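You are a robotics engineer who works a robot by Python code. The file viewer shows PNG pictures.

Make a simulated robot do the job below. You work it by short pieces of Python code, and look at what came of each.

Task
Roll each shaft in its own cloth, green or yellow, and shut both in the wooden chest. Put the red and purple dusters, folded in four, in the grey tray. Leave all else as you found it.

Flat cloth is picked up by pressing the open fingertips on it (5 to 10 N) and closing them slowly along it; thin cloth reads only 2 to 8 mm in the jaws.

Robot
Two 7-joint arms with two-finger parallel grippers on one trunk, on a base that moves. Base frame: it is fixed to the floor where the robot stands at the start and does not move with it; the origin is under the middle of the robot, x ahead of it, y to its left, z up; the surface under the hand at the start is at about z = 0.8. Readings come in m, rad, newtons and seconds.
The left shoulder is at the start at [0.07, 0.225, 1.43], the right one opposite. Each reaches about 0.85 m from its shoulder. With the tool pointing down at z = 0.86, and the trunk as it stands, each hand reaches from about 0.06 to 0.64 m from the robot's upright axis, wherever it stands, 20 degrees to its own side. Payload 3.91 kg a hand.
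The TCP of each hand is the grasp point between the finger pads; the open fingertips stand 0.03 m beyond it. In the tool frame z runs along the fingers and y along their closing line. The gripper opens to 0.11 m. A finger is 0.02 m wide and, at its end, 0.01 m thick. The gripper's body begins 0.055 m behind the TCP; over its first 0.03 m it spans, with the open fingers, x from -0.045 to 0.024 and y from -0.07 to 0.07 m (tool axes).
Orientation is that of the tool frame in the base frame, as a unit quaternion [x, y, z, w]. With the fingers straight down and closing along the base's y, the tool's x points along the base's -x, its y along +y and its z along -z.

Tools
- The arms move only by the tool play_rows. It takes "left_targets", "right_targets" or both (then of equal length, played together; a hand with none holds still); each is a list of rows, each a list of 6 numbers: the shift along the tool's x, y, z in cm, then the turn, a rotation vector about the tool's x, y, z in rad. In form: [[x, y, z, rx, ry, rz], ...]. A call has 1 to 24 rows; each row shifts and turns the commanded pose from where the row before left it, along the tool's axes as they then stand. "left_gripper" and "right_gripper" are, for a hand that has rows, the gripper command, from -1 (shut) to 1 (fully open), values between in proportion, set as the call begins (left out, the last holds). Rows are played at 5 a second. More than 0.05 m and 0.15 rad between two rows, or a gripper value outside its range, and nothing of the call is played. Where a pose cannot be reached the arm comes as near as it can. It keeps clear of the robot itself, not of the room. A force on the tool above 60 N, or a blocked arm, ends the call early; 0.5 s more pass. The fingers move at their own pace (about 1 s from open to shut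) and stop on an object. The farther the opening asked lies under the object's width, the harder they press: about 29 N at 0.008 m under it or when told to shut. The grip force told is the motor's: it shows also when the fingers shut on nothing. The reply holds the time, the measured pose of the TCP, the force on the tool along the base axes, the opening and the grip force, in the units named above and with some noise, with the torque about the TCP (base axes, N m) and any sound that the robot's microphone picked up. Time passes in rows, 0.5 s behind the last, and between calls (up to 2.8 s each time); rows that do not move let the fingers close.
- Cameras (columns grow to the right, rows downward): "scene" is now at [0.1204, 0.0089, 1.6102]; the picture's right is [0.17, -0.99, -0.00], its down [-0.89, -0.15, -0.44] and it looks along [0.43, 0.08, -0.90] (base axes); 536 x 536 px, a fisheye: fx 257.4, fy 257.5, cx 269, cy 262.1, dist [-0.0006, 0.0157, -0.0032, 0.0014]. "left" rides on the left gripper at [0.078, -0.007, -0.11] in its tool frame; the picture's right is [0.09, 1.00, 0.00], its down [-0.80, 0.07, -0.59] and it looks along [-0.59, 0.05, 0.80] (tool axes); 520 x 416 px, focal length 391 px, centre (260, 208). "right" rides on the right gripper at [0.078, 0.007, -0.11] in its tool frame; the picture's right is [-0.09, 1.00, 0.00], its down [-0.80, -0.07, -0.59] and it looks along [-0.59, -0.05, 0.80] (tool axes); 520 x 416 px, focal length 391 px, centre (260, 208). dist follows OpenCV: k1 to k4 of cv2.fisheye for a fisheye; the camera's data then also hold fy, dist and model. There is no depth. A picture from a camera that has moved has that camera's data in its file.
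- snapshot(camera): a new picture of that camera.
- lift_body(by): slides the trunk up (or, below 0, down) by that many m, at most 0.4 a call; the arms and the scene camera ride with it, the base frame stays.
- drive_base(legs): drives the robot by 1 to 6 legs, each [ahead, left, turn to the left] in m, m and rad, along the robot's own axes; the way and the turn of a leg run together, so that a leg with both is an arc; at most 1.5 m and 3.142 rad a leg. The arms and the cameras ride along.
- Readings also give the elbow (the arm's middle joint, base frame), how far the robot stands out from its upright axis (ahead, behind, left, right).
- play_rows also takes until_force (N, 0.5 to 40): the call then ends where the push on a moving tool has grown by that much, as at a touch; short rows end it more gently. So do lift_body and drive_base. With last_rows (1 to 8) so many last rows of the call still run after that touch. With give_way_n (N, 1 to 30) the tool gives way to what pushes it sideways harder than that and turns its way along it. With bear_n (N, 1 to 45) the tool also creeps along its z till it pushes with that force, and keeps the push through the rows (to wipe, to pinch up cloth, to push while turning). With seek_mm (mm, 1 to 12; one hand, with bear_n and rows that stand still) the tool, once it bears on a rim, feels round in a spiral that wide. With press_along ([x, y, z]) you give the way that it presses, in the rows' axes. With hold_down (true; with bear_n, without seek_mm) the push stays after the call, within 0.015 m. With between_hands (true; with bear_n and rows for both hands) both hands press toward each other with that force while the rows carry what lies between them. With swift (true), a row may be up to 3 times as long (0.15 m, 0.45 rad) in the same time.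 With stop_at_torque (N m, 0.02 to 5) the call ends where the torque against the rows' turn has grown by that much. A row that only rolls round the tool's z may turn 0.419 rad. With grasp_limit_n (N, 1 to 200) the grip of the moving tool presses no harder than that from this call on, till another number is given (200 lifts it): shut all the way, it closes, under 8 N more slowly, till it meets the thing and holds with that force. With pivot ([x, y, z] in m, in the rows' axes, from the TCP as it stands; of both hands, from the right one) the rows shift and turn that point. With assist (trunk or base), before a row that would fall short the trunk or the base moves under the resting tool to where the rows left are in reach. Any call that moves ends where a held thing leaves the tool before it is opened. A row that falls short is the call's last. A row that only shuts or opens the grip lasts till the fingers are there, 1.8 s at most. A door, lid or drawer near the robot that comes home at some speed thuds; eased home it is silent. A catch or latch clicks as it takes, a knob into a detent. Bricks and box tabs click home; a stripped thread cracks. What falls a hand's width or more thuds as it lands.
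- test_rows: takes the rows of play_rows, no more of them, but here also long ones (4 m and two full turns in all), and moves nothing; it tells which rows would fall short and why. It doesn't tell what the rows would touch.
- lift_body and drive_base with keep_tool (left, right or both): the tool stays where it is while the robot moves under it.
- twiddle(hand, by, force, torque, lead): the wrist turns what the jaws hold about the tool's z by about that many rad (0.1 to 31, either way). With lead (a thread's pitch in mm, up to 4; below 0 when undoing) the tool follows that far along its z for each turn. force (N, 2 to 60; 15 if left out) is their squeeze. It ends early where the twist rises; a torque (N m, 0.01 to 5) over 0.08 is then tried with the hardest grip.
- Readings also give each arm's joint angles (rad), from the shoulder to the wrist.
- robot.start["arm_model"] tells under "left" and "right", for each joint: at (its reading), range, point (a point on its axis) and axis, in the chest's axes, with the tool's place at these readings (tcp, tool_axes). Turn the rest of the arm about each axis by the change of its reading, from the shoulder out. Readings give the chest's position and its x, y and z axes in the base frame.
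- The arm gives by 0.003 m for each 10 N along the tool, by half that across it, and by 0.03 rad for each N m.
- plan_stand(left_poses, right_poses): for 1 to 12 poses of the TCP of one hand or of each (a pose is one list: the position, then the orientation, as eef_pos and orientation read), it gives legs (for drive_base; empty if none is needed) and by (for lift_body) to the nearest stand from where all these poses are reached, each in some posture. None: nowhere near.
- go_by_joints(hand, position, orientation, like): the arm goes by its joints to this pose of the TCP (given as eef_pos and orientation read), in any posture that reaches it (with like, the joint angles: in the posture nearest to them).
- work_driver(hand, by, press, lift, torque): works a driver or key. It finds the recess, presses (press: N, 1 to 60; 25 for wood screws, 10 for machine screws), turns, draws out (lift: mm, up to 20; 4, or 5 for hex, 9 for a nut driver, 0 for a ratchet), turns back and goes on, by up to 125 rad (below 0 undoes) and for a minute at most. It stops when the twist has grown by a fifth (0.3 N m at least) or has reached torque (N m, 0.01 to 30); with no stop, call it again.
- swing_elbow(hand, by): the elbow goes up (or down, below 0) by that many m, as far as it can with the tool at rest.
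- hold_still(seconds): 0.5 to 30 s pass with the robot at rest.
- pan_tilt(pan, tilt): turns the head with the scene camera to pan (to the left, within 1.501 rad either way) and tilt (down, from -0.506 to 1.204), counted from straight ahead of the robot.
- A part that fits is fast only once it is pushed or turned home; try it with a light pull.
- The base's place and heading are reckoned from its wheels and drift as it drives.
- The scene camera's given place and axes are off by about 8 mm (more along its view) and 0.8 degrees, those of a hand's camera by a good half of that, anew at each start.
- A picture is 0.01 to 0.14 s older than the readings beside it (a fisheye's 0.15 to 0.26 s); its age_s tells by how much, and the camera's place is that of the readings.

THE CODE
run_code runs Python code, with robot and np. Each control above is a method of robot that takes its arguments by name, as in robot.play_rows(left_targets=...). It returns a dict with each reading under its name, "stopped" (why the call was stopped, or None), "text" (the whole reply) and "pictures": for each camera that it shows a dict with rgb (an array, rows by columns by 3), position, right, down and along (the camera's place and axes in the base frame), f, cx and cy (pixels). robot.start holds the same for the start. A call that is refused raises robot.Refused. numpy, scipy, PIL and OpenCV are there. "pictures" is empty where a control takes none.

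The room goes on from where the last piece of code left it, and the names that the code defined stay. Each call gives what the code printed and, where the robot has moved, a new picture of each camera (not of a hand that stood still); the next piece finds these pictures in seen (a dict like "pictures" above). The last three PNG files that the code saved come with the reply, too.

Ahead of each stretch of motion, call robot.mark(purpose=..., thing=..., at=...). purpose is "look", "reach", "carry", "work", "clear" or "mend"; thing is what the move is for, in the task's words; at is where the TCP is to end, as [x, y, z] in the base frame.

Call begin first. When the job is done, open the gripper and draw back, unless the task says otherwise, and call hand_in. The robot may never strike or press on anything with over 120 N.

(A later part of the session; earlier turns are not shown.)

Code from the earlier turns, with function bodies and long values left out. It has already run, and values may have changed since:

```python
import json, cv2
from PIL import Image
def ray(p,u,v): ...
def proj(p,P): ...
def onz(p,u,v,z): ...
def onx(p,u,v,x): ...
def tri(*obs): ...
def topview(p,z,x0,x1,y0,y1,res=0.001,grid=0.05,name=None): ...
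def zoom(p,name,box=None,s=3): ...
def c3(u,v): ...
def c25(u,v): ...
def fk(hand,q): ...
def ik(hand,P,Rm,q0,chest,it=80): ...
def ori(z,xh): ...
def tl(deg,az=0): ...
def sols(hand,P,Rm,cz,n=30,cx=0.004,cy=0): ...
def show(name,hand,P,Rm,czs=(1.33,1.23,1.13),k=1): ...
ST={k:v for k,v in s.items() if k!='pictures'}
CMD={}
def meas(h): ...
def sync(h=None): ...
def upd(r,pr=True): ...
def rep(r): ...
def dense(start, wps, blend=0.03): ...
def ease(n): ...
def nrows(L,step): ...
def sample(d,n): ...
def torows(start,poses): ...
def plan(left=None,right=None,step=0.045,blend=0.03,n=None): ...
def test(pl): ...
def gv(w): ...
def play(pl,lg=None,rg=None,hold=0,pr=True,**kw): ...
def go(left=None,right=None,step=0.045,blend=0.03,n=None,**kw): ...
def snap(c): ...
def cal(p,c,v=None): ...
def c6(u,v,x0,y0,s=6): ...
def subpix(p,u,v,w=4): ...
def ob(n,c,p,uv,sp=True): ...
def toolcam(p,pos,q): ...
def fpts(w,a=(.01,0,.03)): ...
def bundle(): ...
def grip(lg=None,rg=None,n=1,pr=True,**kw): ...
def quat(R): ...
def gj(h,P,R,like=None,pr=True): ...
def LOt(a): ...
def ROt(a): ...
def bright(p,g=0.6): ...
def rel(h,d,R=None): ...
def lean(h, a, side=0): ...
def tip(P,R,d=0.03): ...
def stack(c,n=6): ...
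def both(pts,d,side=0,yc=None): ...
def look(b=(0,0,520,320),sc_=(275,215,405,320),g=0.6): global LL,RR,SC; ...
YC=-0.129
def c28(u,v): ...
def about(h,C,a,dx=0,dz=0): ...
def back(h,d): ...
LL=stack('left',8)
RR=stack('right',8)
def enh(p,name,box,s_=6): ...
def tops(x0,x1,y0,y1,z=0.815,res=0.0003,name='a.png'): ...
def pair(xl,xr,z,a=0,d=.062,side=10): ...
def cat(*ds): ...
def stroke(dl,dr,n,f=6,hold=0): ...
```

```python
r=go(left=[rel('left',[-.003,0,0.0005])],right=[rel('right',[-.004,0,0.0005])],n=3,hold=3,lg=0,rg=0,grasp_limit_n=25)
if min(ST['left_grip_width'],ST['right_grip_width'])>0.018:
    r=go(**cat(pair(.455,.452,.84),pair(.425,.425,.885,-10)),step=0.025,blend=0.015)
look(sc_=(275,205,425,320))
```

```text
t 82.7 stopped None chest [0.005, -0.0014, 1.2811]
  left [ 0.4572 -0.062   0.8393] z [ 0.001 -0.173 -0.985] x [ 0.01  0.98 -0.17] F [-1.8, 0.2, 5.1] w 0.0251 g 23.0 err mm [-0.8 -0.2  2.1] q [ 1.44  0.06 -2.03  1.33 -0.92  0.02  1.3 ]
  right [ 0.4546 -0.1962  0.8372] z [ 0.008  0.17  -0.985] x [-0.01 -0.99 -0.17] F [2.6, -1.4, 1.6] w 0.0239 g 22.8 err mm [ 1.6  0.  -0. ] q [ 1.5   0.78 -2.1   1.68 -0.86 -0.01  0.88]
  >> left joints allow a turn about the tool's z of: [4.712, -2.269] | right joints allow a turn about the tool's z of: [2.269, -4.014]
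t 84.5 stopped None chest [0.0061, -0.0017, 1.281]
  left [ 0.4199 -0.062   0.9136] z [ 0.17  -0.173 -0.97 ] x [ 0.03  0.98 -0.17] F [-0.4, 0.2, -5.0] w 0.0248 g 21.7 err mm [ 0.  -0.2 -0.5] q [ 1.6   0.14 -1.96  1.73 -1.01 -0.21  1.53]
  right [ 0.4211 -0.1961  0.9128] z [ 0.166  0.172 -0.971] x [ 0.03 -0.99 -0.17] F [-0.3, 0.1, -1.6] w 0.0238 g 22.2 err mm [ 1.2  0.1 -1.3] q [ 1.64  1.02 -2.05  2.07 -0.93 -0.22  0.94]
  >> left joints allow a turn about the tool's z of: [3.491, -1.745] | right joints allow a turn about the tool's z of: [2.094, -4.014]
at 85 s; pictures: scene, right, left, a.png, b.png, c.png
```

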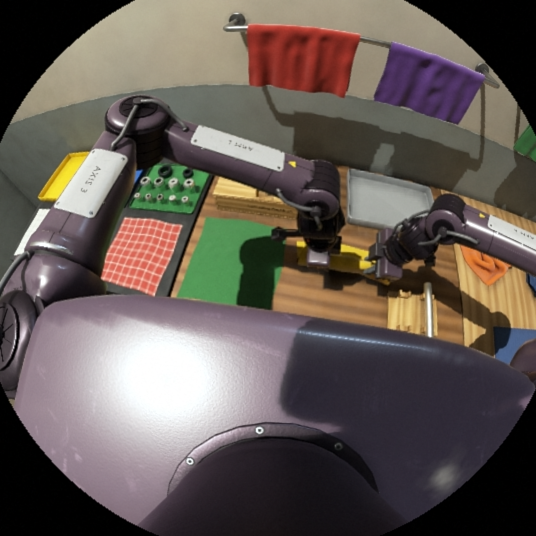

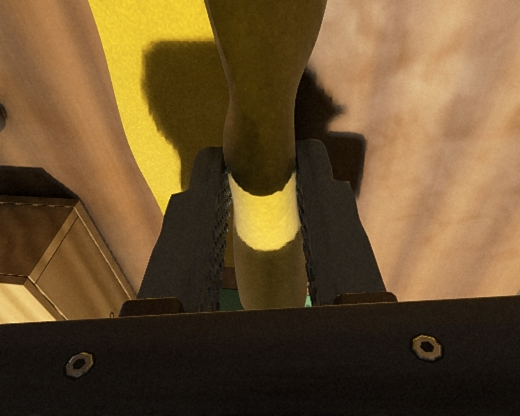

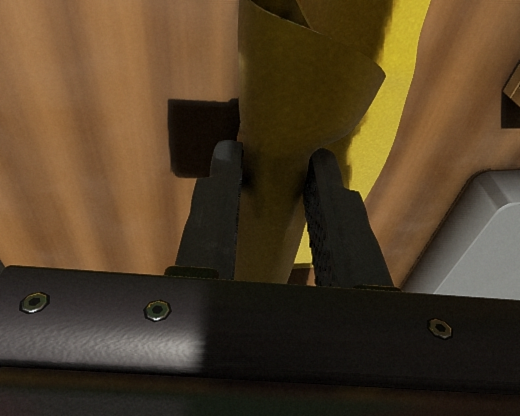

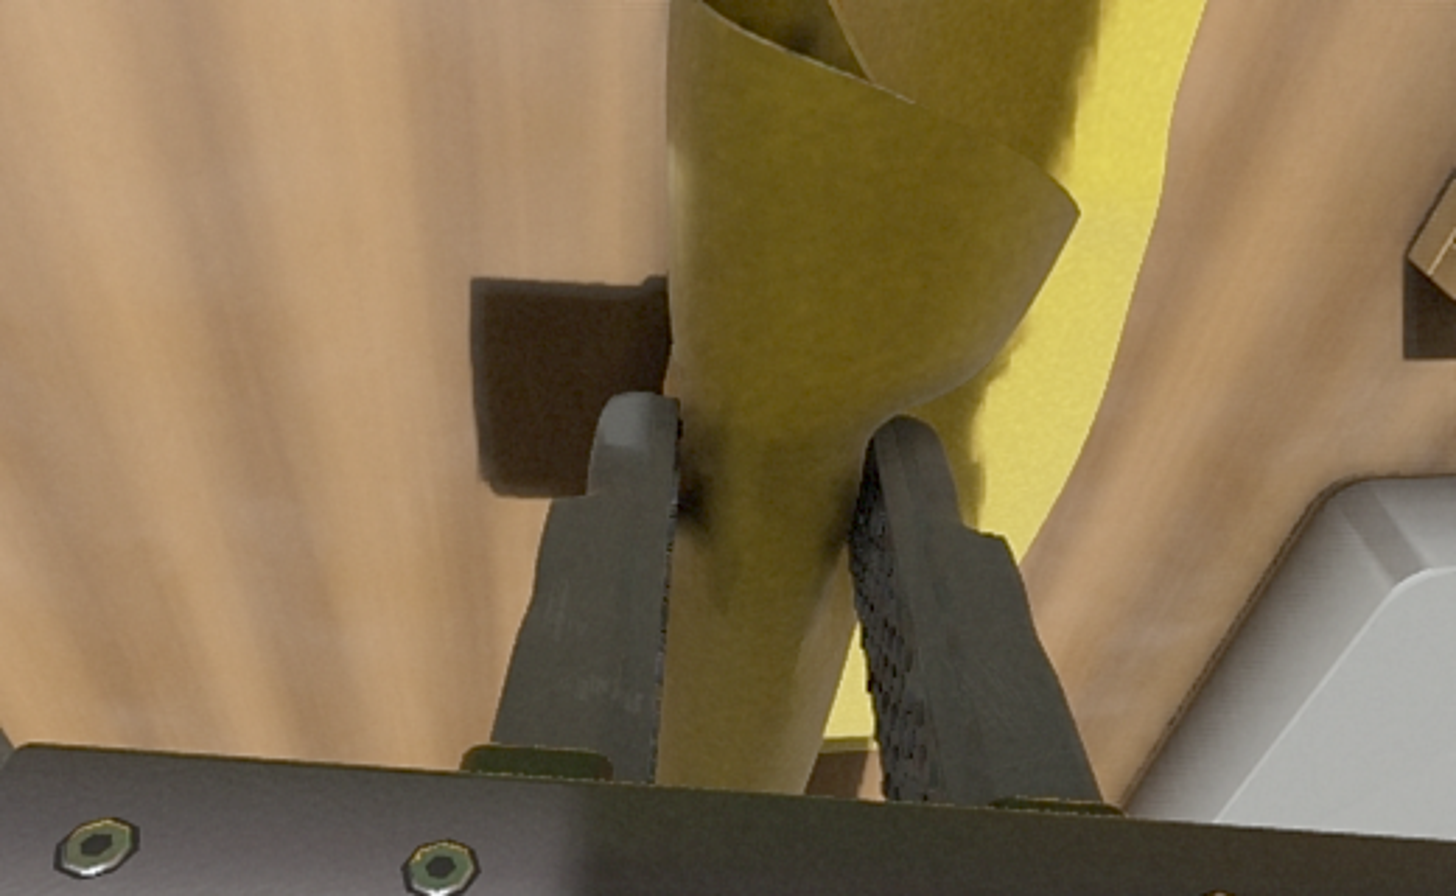

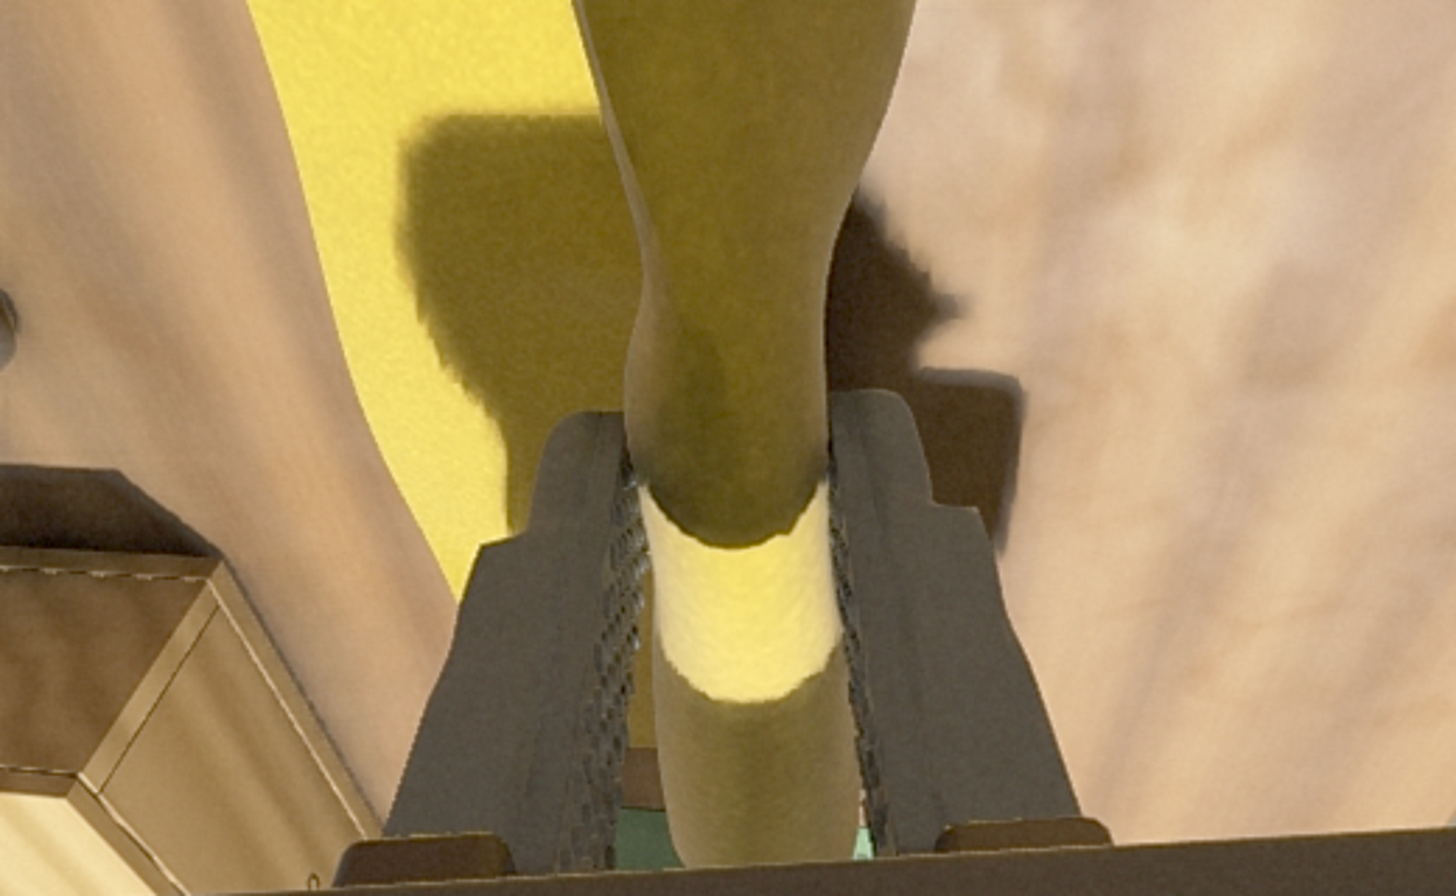

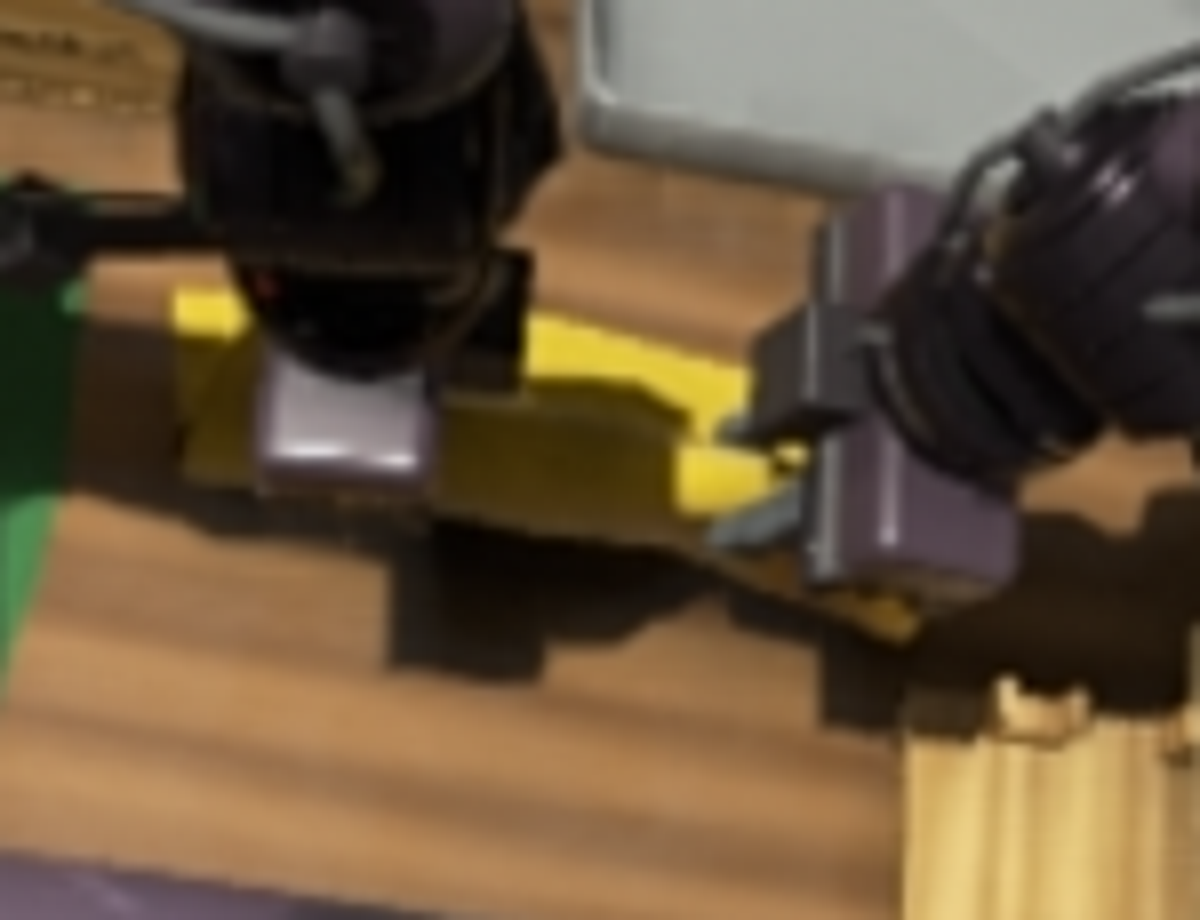

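```python
def cen(xc,zc,a,dep=0.0045,d=.062,side=10):
    # pose pair with the shaft's axis at (xc,zc), the tips dep beyond it
    return dict(left=[tip([xc,YC+d,zc],lean('left',a,side),0.03-dep)],right=[tip([xc,YC-d,zc],lean('right',a,side),0.03-dep)])
for X in(0.365,0.38,0.395):
    pl=plan(**cat(cen(X+.02,.868,-28),cen(X,.826,-50)),step=0.03)
    print(X);test(pl)
```

```text
0.365
test: every row is in reach
0.38
test: every row is in reach
0.395
test: every row is in reach
at 85 s; pictures: scene
```

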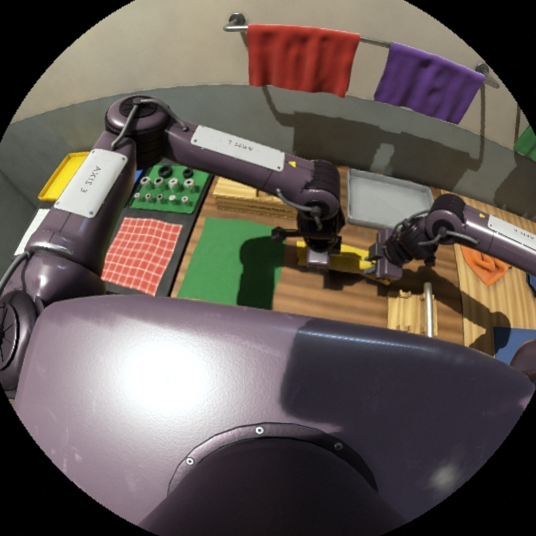

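```python
print(onz(RR,*c28(360,400),.801),onz(RR,*c28(250,10),.801),onz(LL,*c28(1165,150),.801),onz(LL,*c28(1060,490),.801))
X=0.34
pl=plan(**cat(cen(0.39,.875,-22),cen(X+.015,.84,-42),cen(X,.827,-50)),step=0.03,blend=0.015)
r=test(pl)
if 'every row' in r['text']: r=play(pl)
look(sc_=(275,205,425,320))
```

```text
[ 0.5324 -0.137   0.801 ] [ 0.5235 -0.2236  0.801 ] [ 0.5229 -0.0578  0.801 ] [ 0.5306 -0.1514  0.801 ]
test: every row is in reach
t 87.3 stopped None chest [0.0035, -0.0027, 1.2802]
  left [ 0.3207 -0.0631  0.8424] z [ 0.75  -0.171 -0.639] x [ 0.14  0.99 -0.1 ] F [-0.6, 2.9, -6.8] w 0.0248 g 21.5 err mm [-0.1 -0.5 -0.7] q [ 1.   -0.04 -2.04  1.74 -1.47 -1.52  1.95]
  right [ 0.3212 -0.1976  0.8421] z [ 0.751  0.171 -0.637] x [ 0.13 -0.99 -0.11] F [-0.2, -4.5, -2.1] w 0.0238 g 22.1 err mm [ 0.4 -2.2 -1. ] q [ 0.71  1.13 -2.21  2.17  1.04 -0.64 -0.6 ]
  >> left joints allow a turn about the tool's z of: [4.887, -3.491] | right joints allow a turn about the tool's z of: [3.665, -2.443]
at 87 s; pictures: scene, right, left, a.png, b.png, c.png
```

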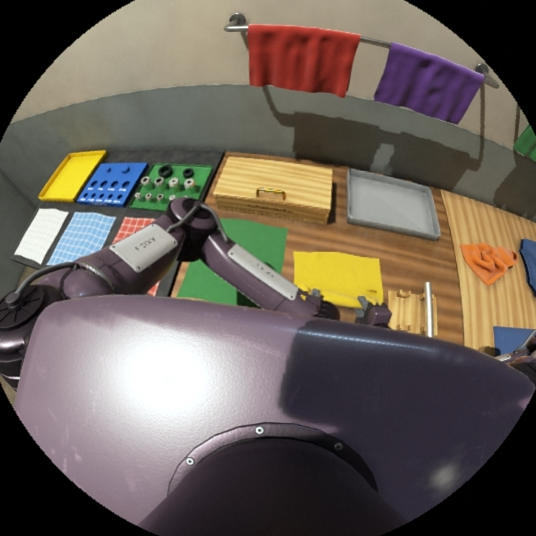

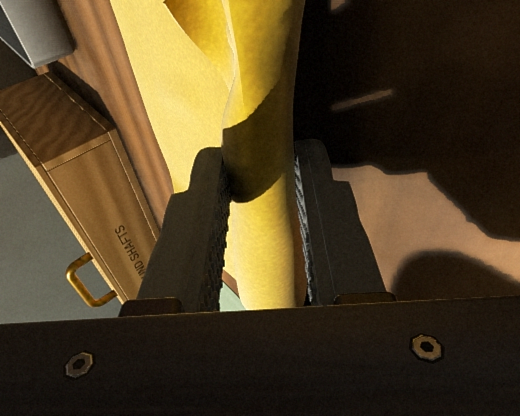

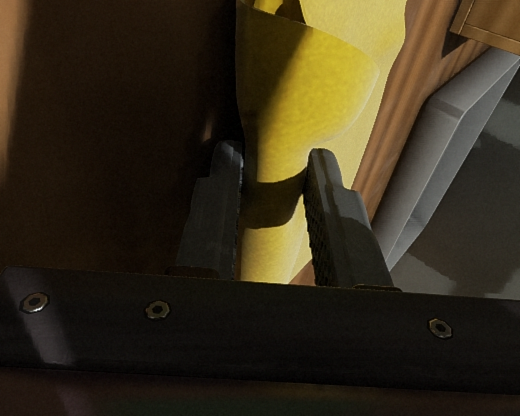

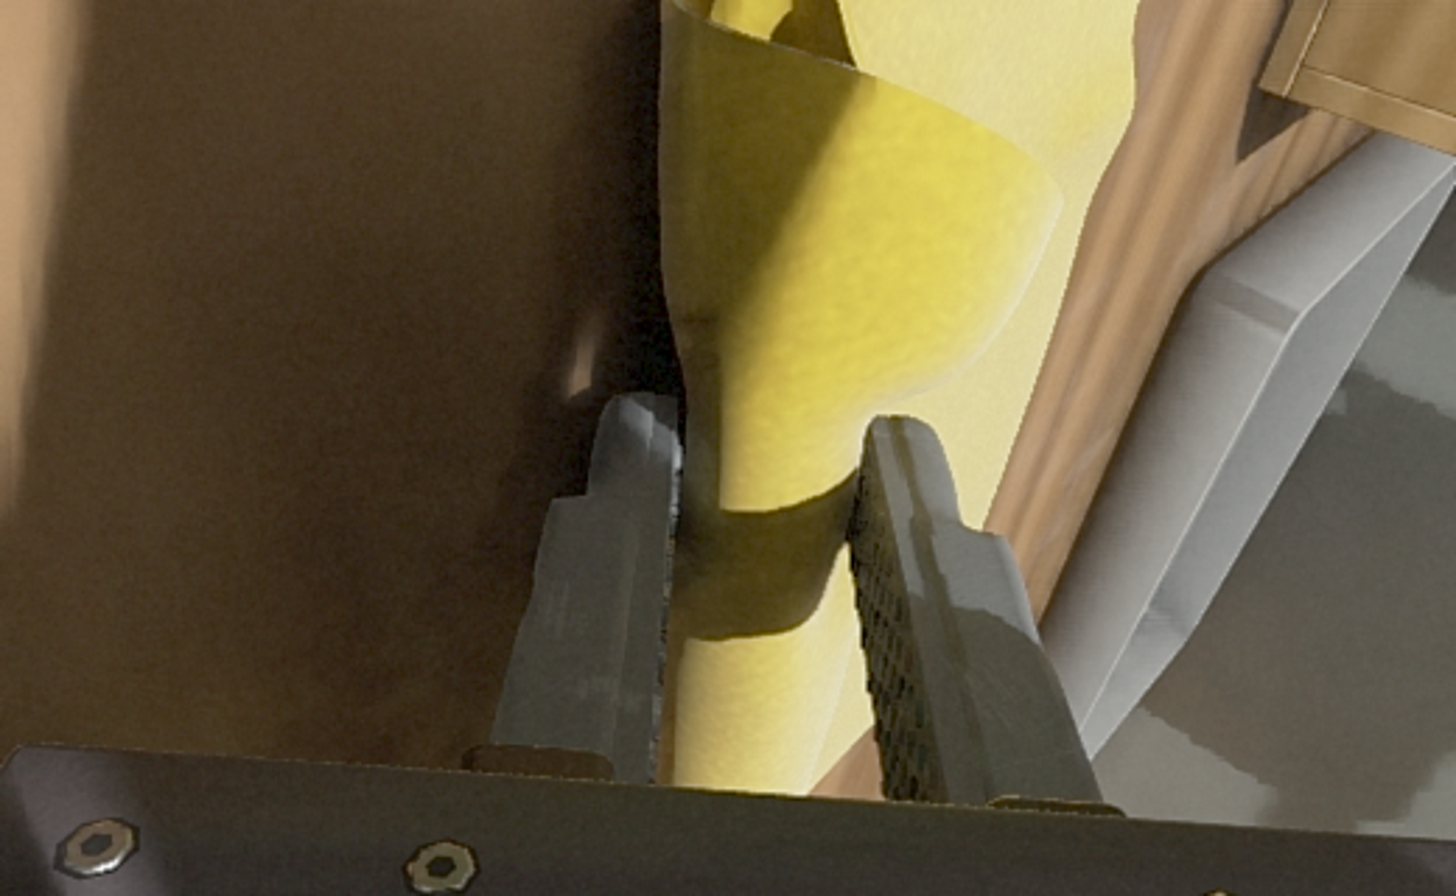

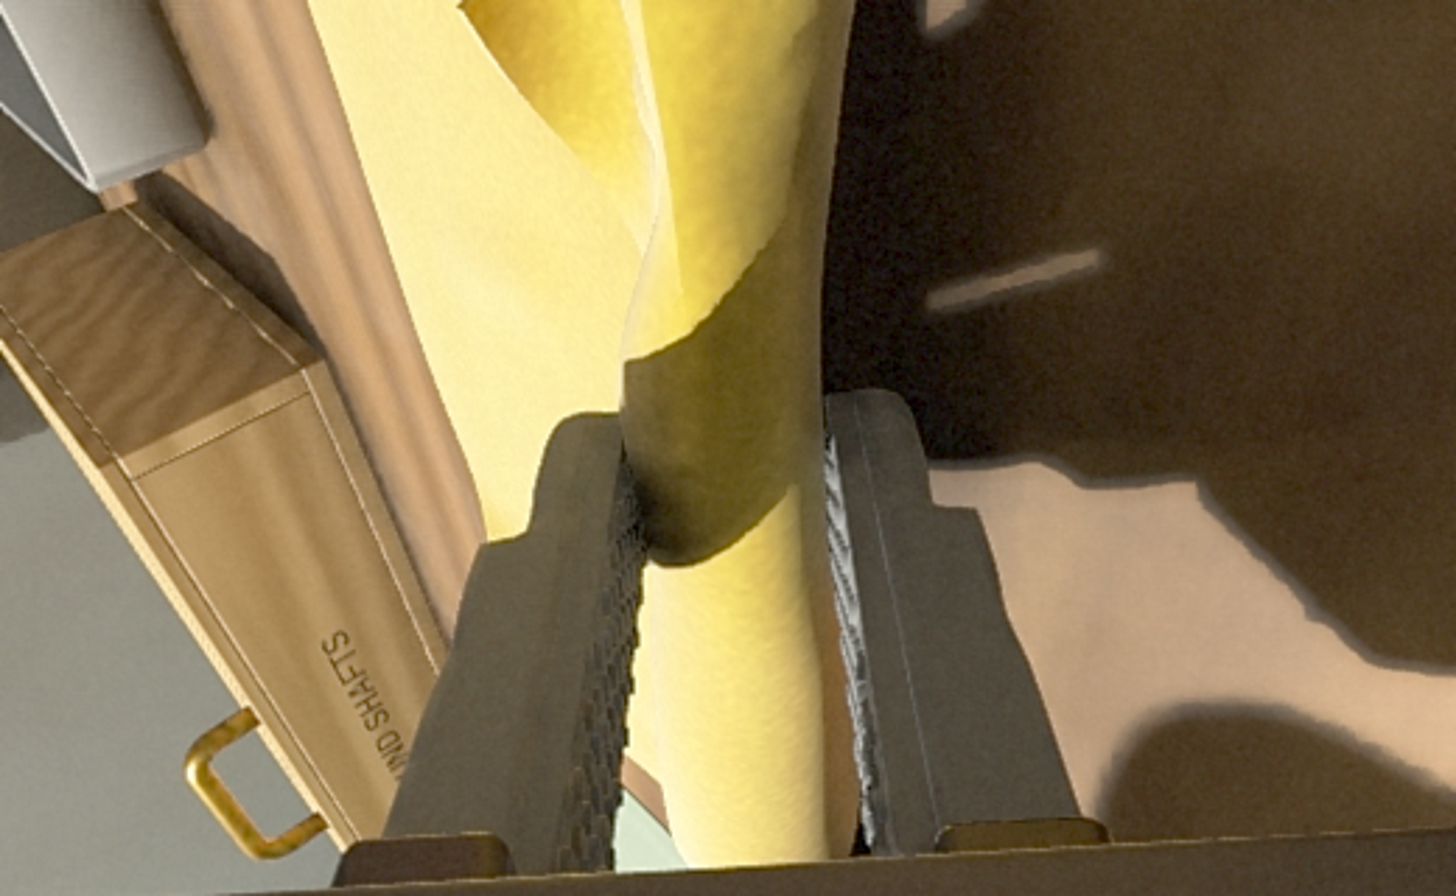

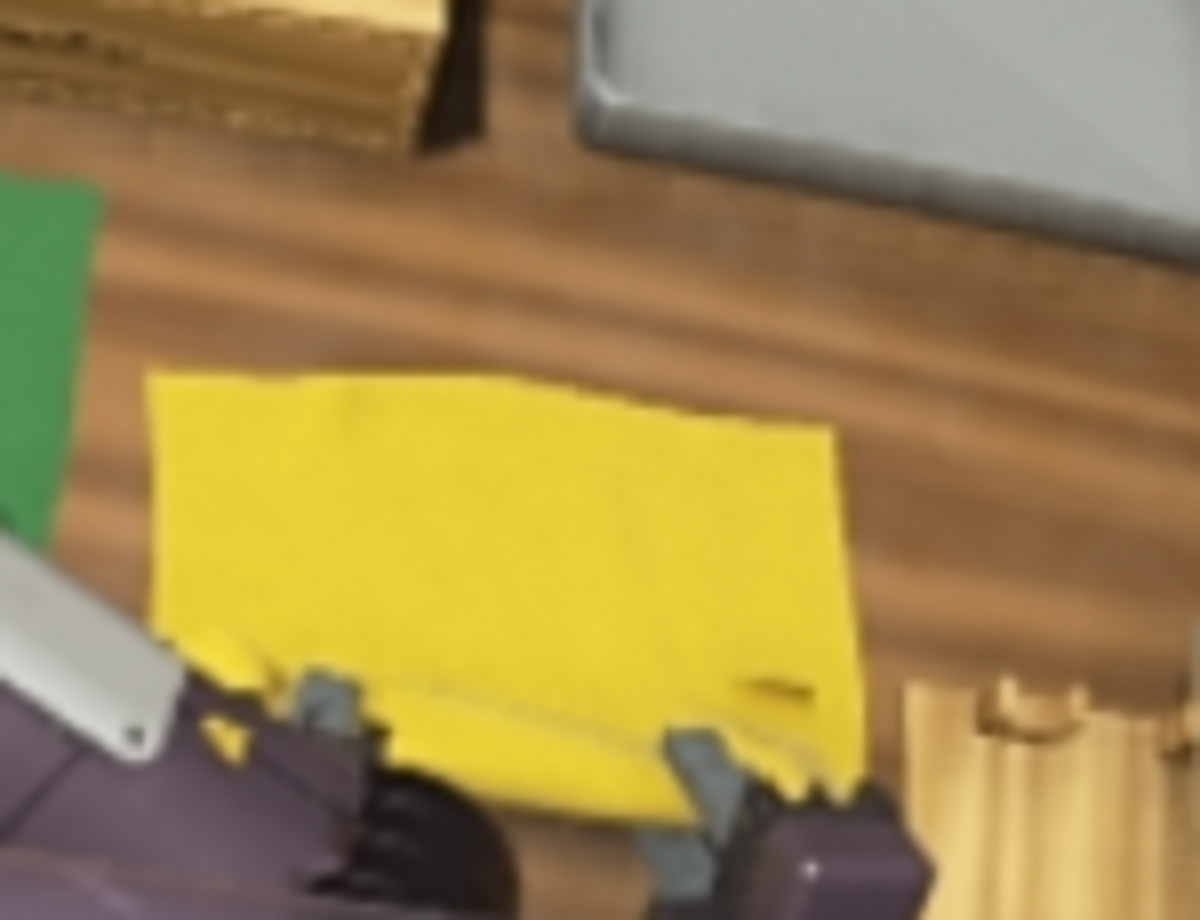

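```python
SC=stack('scene',12)
t=topview(SC,0.803,0.30,0.54,-0.30,0.04,res=0.0003,grid=0)
g=np.log(t.astype(np.float32).mean(2)+4);d=g-cv2.GaussianBlur(g,(0,0),20)
Image.fromarray((t*0.75*np.exp(6*d.clip(-.08,.08))[...,None]).clip(0,255).astype(np.uint8)).save('a.png')
pl=plan(**cat(cen(X+.011,.826,-5),cen(X+.021,.824,22),cen(X+.023,.8165,18)),step=0.03,blend=0.008)
r=test(pl);print(len(pl['left']))
```

```text
test: every row is in reach
18
at 87 s; pictures: scene, a.png
```

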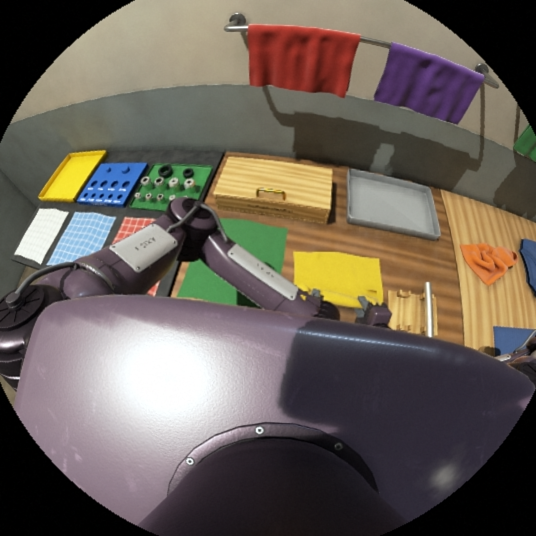

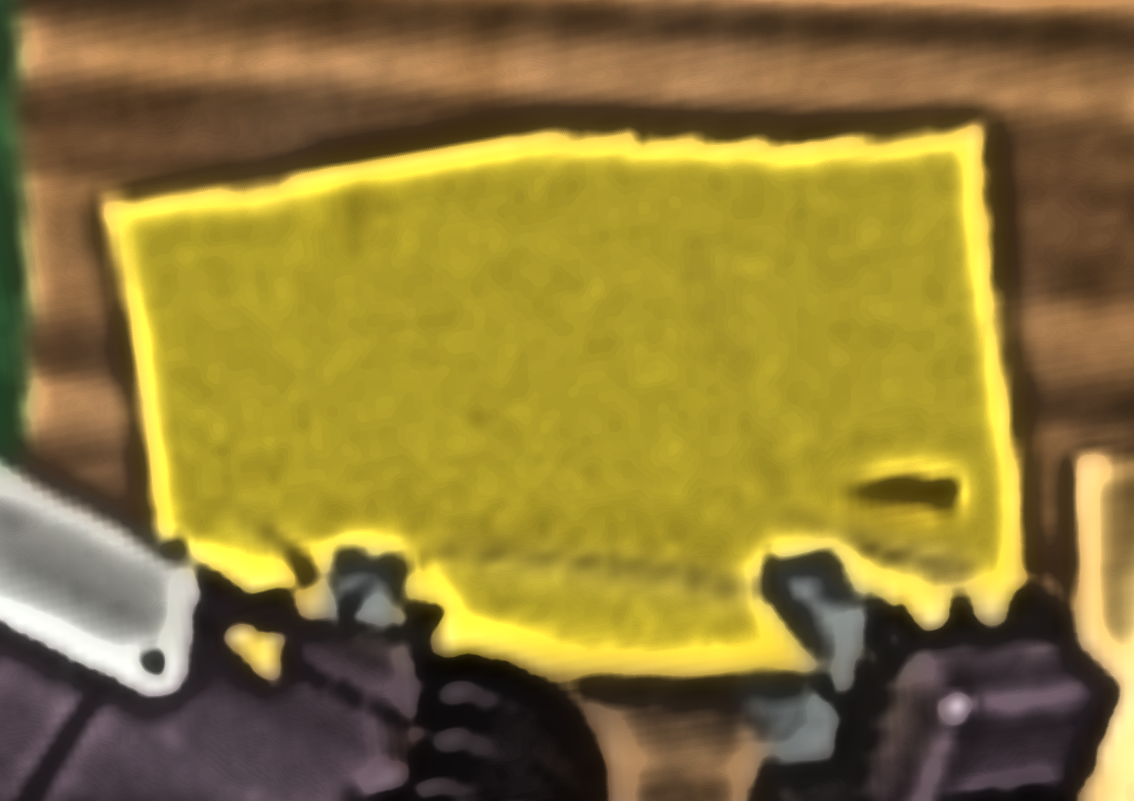

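```python
robot.mark(purpose='work',thing='brass shaft in the yellow cloth',at=[X+.03,YC-.067,0.84])
pl=plan(**cat(cen(X+.011,.826,-5),cen(X+.022,.8245,28)),step=0.035,blend=0.008)
r=play(pl)
look(sc_=(275,205,425,320))
```

```text
t 91.0 stopped None chest [0.0061, -0.0017, 1.2807]
  left [ 0.3738 -0.0621  0.846 ] z [-0.46  -0.172 -0.871] x [-0.08  0.99 -0.15] F [-2.7, 0.3, -2.4] w 0.0248 g 21.3 err mm [ 0.   0.5 -0.7] q [ 1.3   0.03 -1.86  1.18 -1.22  0.37  1.2 ]
  right [ 0.3742 -0.196   0.8459] z [-0.46   0.173 -0.871] x [-0.08 -0.98 -0.15] F [2.1, -3.5, -5.6] w 0.0238 g 22.6 err mm [ 0.4 -0.6 -0.8] q [ 1.36  0.71 -1.92  1.54 -1.27  0.33  0.84]
  >> left joints allow a turn about the tool's z of: [4.712, -1.92] | right joints allow a turn about the tool's z of: [2.094, -4.014]
at 91 s; pictures: scene, right, left, a.png, b.png, c.png
```

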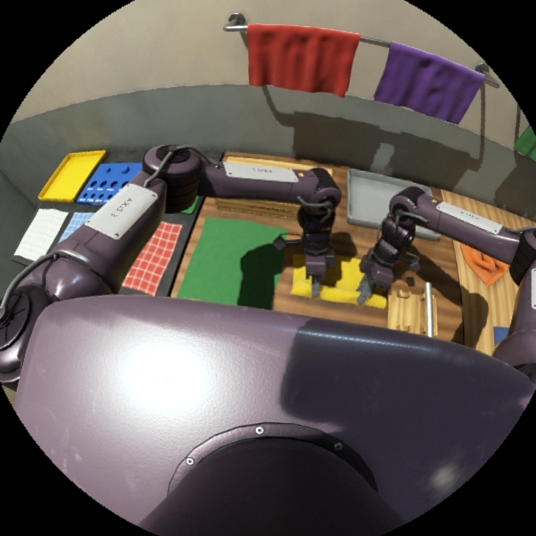

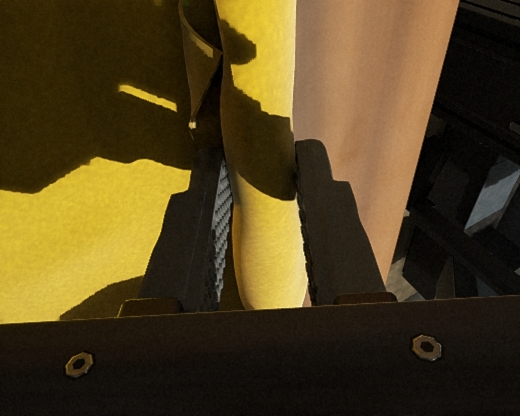

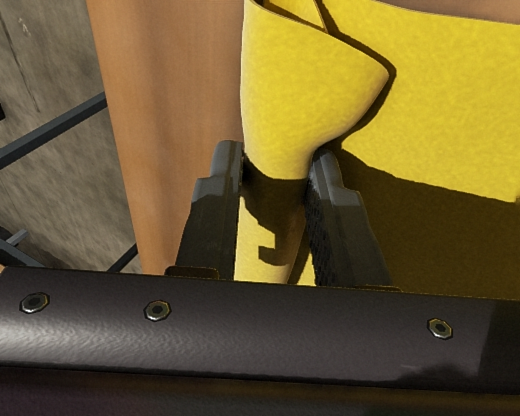

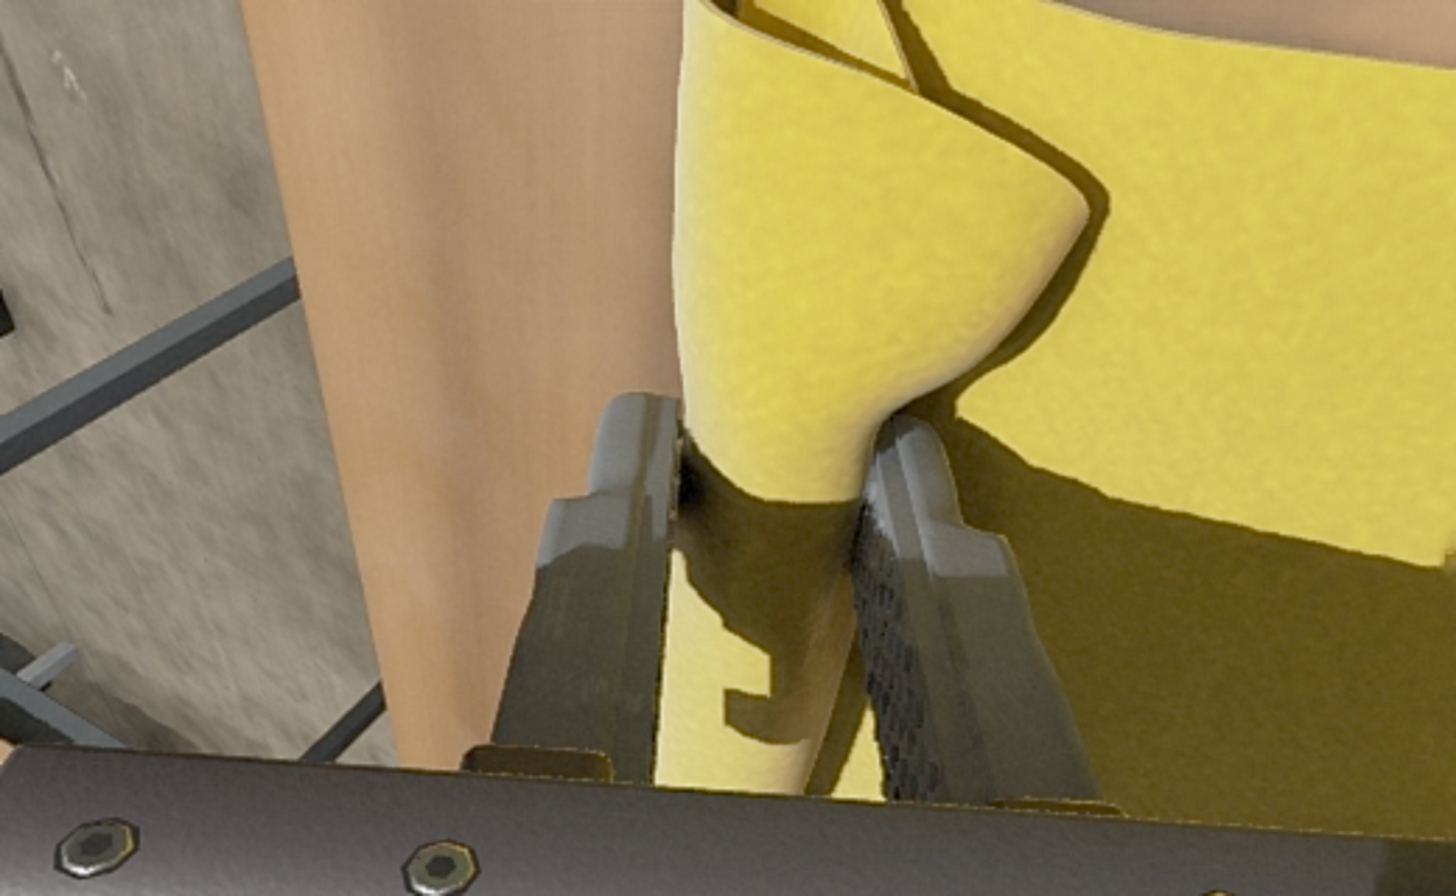

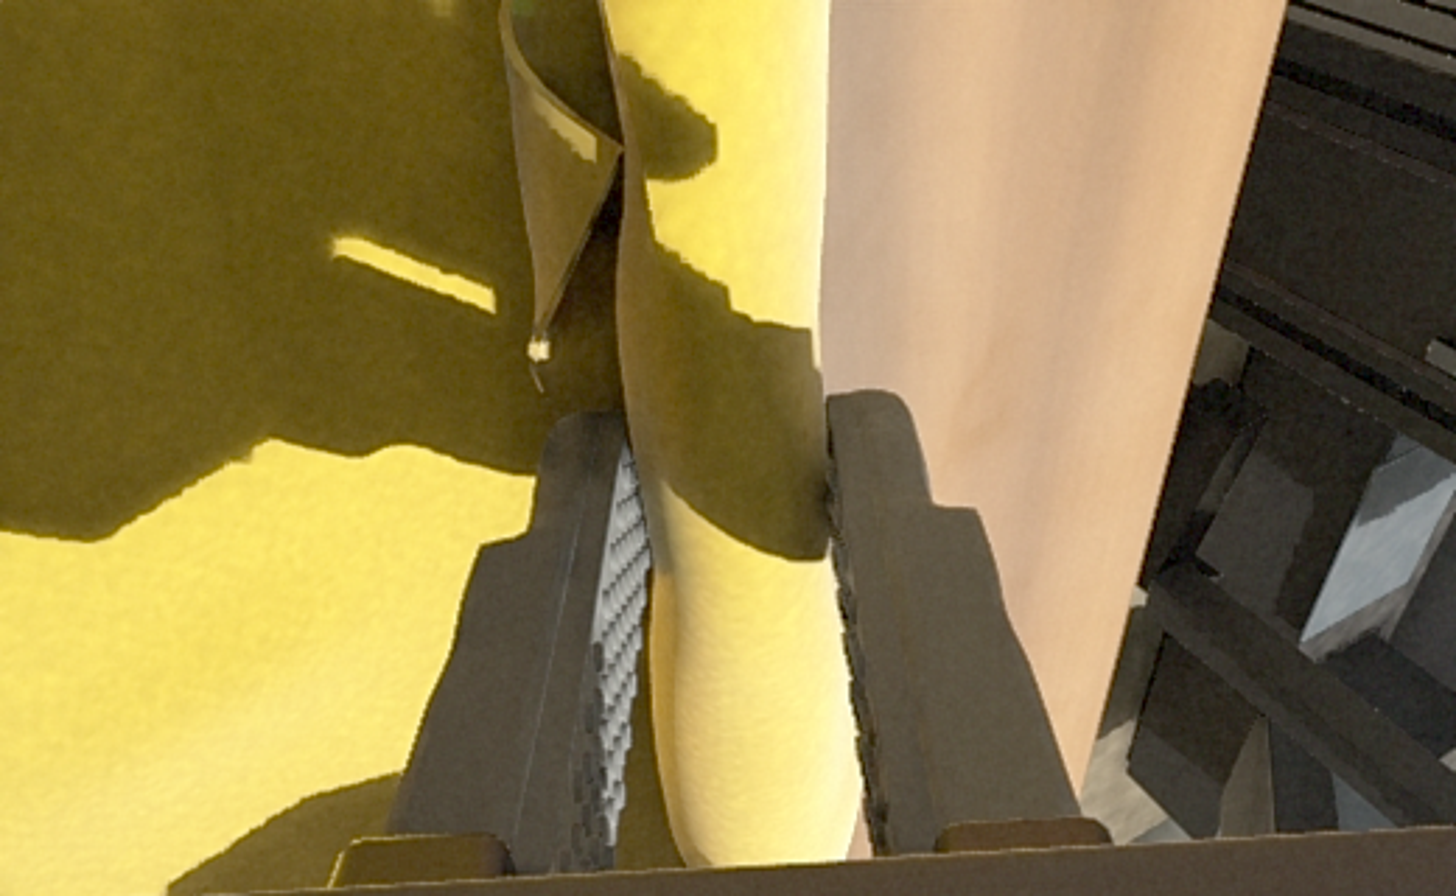

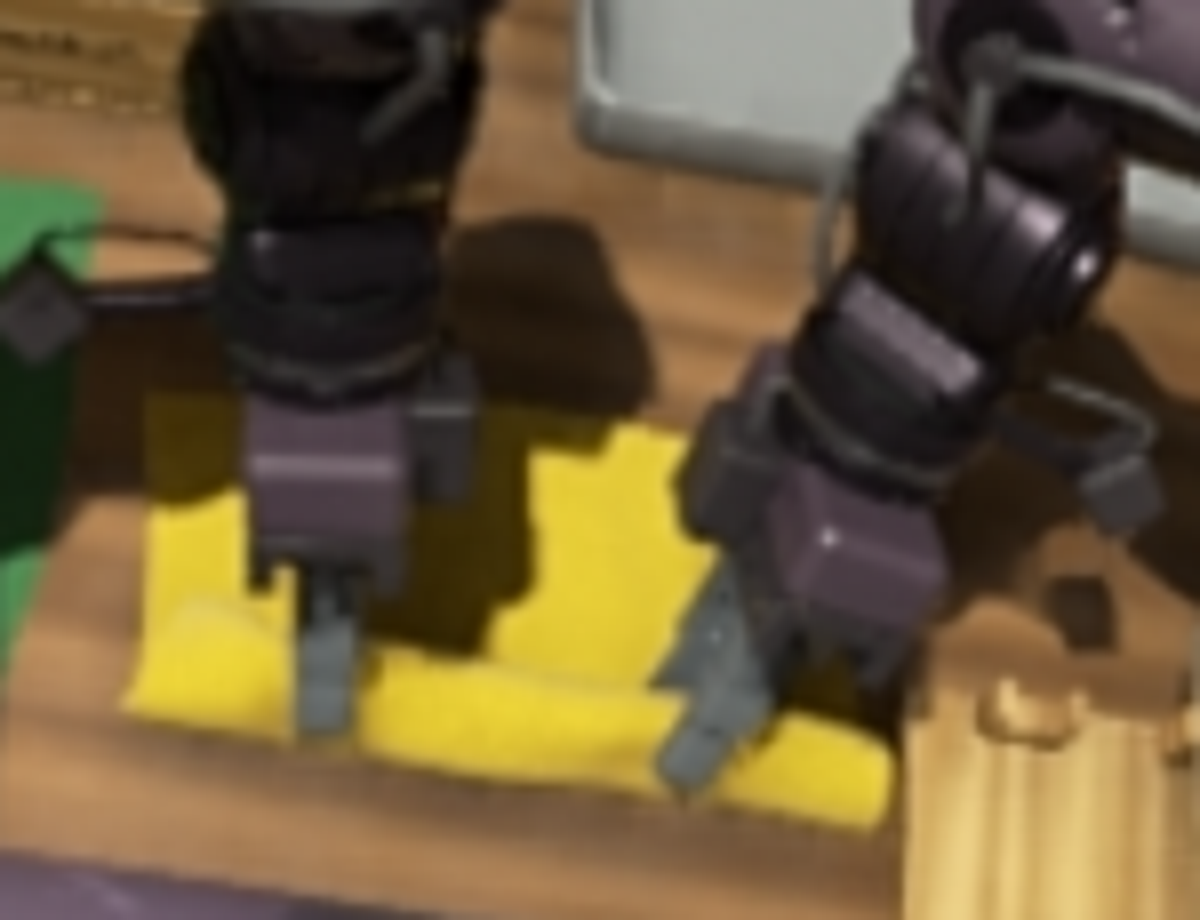

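```python
r=go(**cen(X+.023,.8165,15),step=0.025)
r=grip(lg=0.033,rg=0.033,n=1,grasp_limit_n=200,pr=False)
b=pair(X+.016,X+.016,.842)
r=go(left=[back('left',0.024)]+b['left'],right=[back('right',0.024)]+b['right'],step=0.03,blend=0.01)
look(sc_=None)
tops(0.32,0.50,-0.28,0.02,name='c.png')
```

```text
t 92.6 stopped None chest [0.0052, -0.0018, 1.2816]
  left [ 0.369  -0.0627  0.8417] z [-0.259 -0.169 -0.951] x [-0.04  0.99 -0.16] F [-1.4, 0.4, 4.6] w 0.0248 g 20.6 err mm [-0.5 -0.1  0.9] q [ 1.32  0.11 -1.88  1.42 -1.1   0.1   1.33]
  right [ 0.3698 -0.1964  0.8396] z [-0.254  0.169 -0.952] x [-0.04 -0.99 -0.16] F [1.3, -2.2, -1.7] w 0.0238 g 22.3 err mm [ 0.3 -1.  -1.2] q [ 1.36  0.85 -1.94  1.76 -1.11  0.08  0.9 ]
  >> left joints allow a turn about the tool's z of: [4.887, -1.92] | right joints allow a turn about the tool's z of: [2.094, -4.014]
t 95.9 stopped None chest [0.0047, -0.0018, 1.2815]
  left [ 0.3552 -0.0623  0.8719] z [-0.001 -0.17  -0.985] x [-0.    0.99 -0.17] F [1.5, -1.6, -1.8] w 0.0327 g 0.0 err mm [-0.8 -0.5  0.4] q [ 1.38  0.17 -1.87  1.73 -1.09 -0.23  1.51]
  right [ 0.3559 -0.1967  0.8713] z [-0.002  0.17  -0.985] x [ 0.   -0.99 -0.17] F [0.6, -1.1, -1.3] w 0.0328 g 0.1 err mm [-0.1 -0.5 -0.2] q [ 1.39  1.04 -1.92  2.07 -1.02 -0.22  0.94]
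  >> left joints allow a turn about the tool's z of: [5.061, -1.571] | right joints allow a turn about the tool's z of: [2.094, -4.014]
at 96 s; pictures: scene, right, left, a.png, b.png, c.png
```

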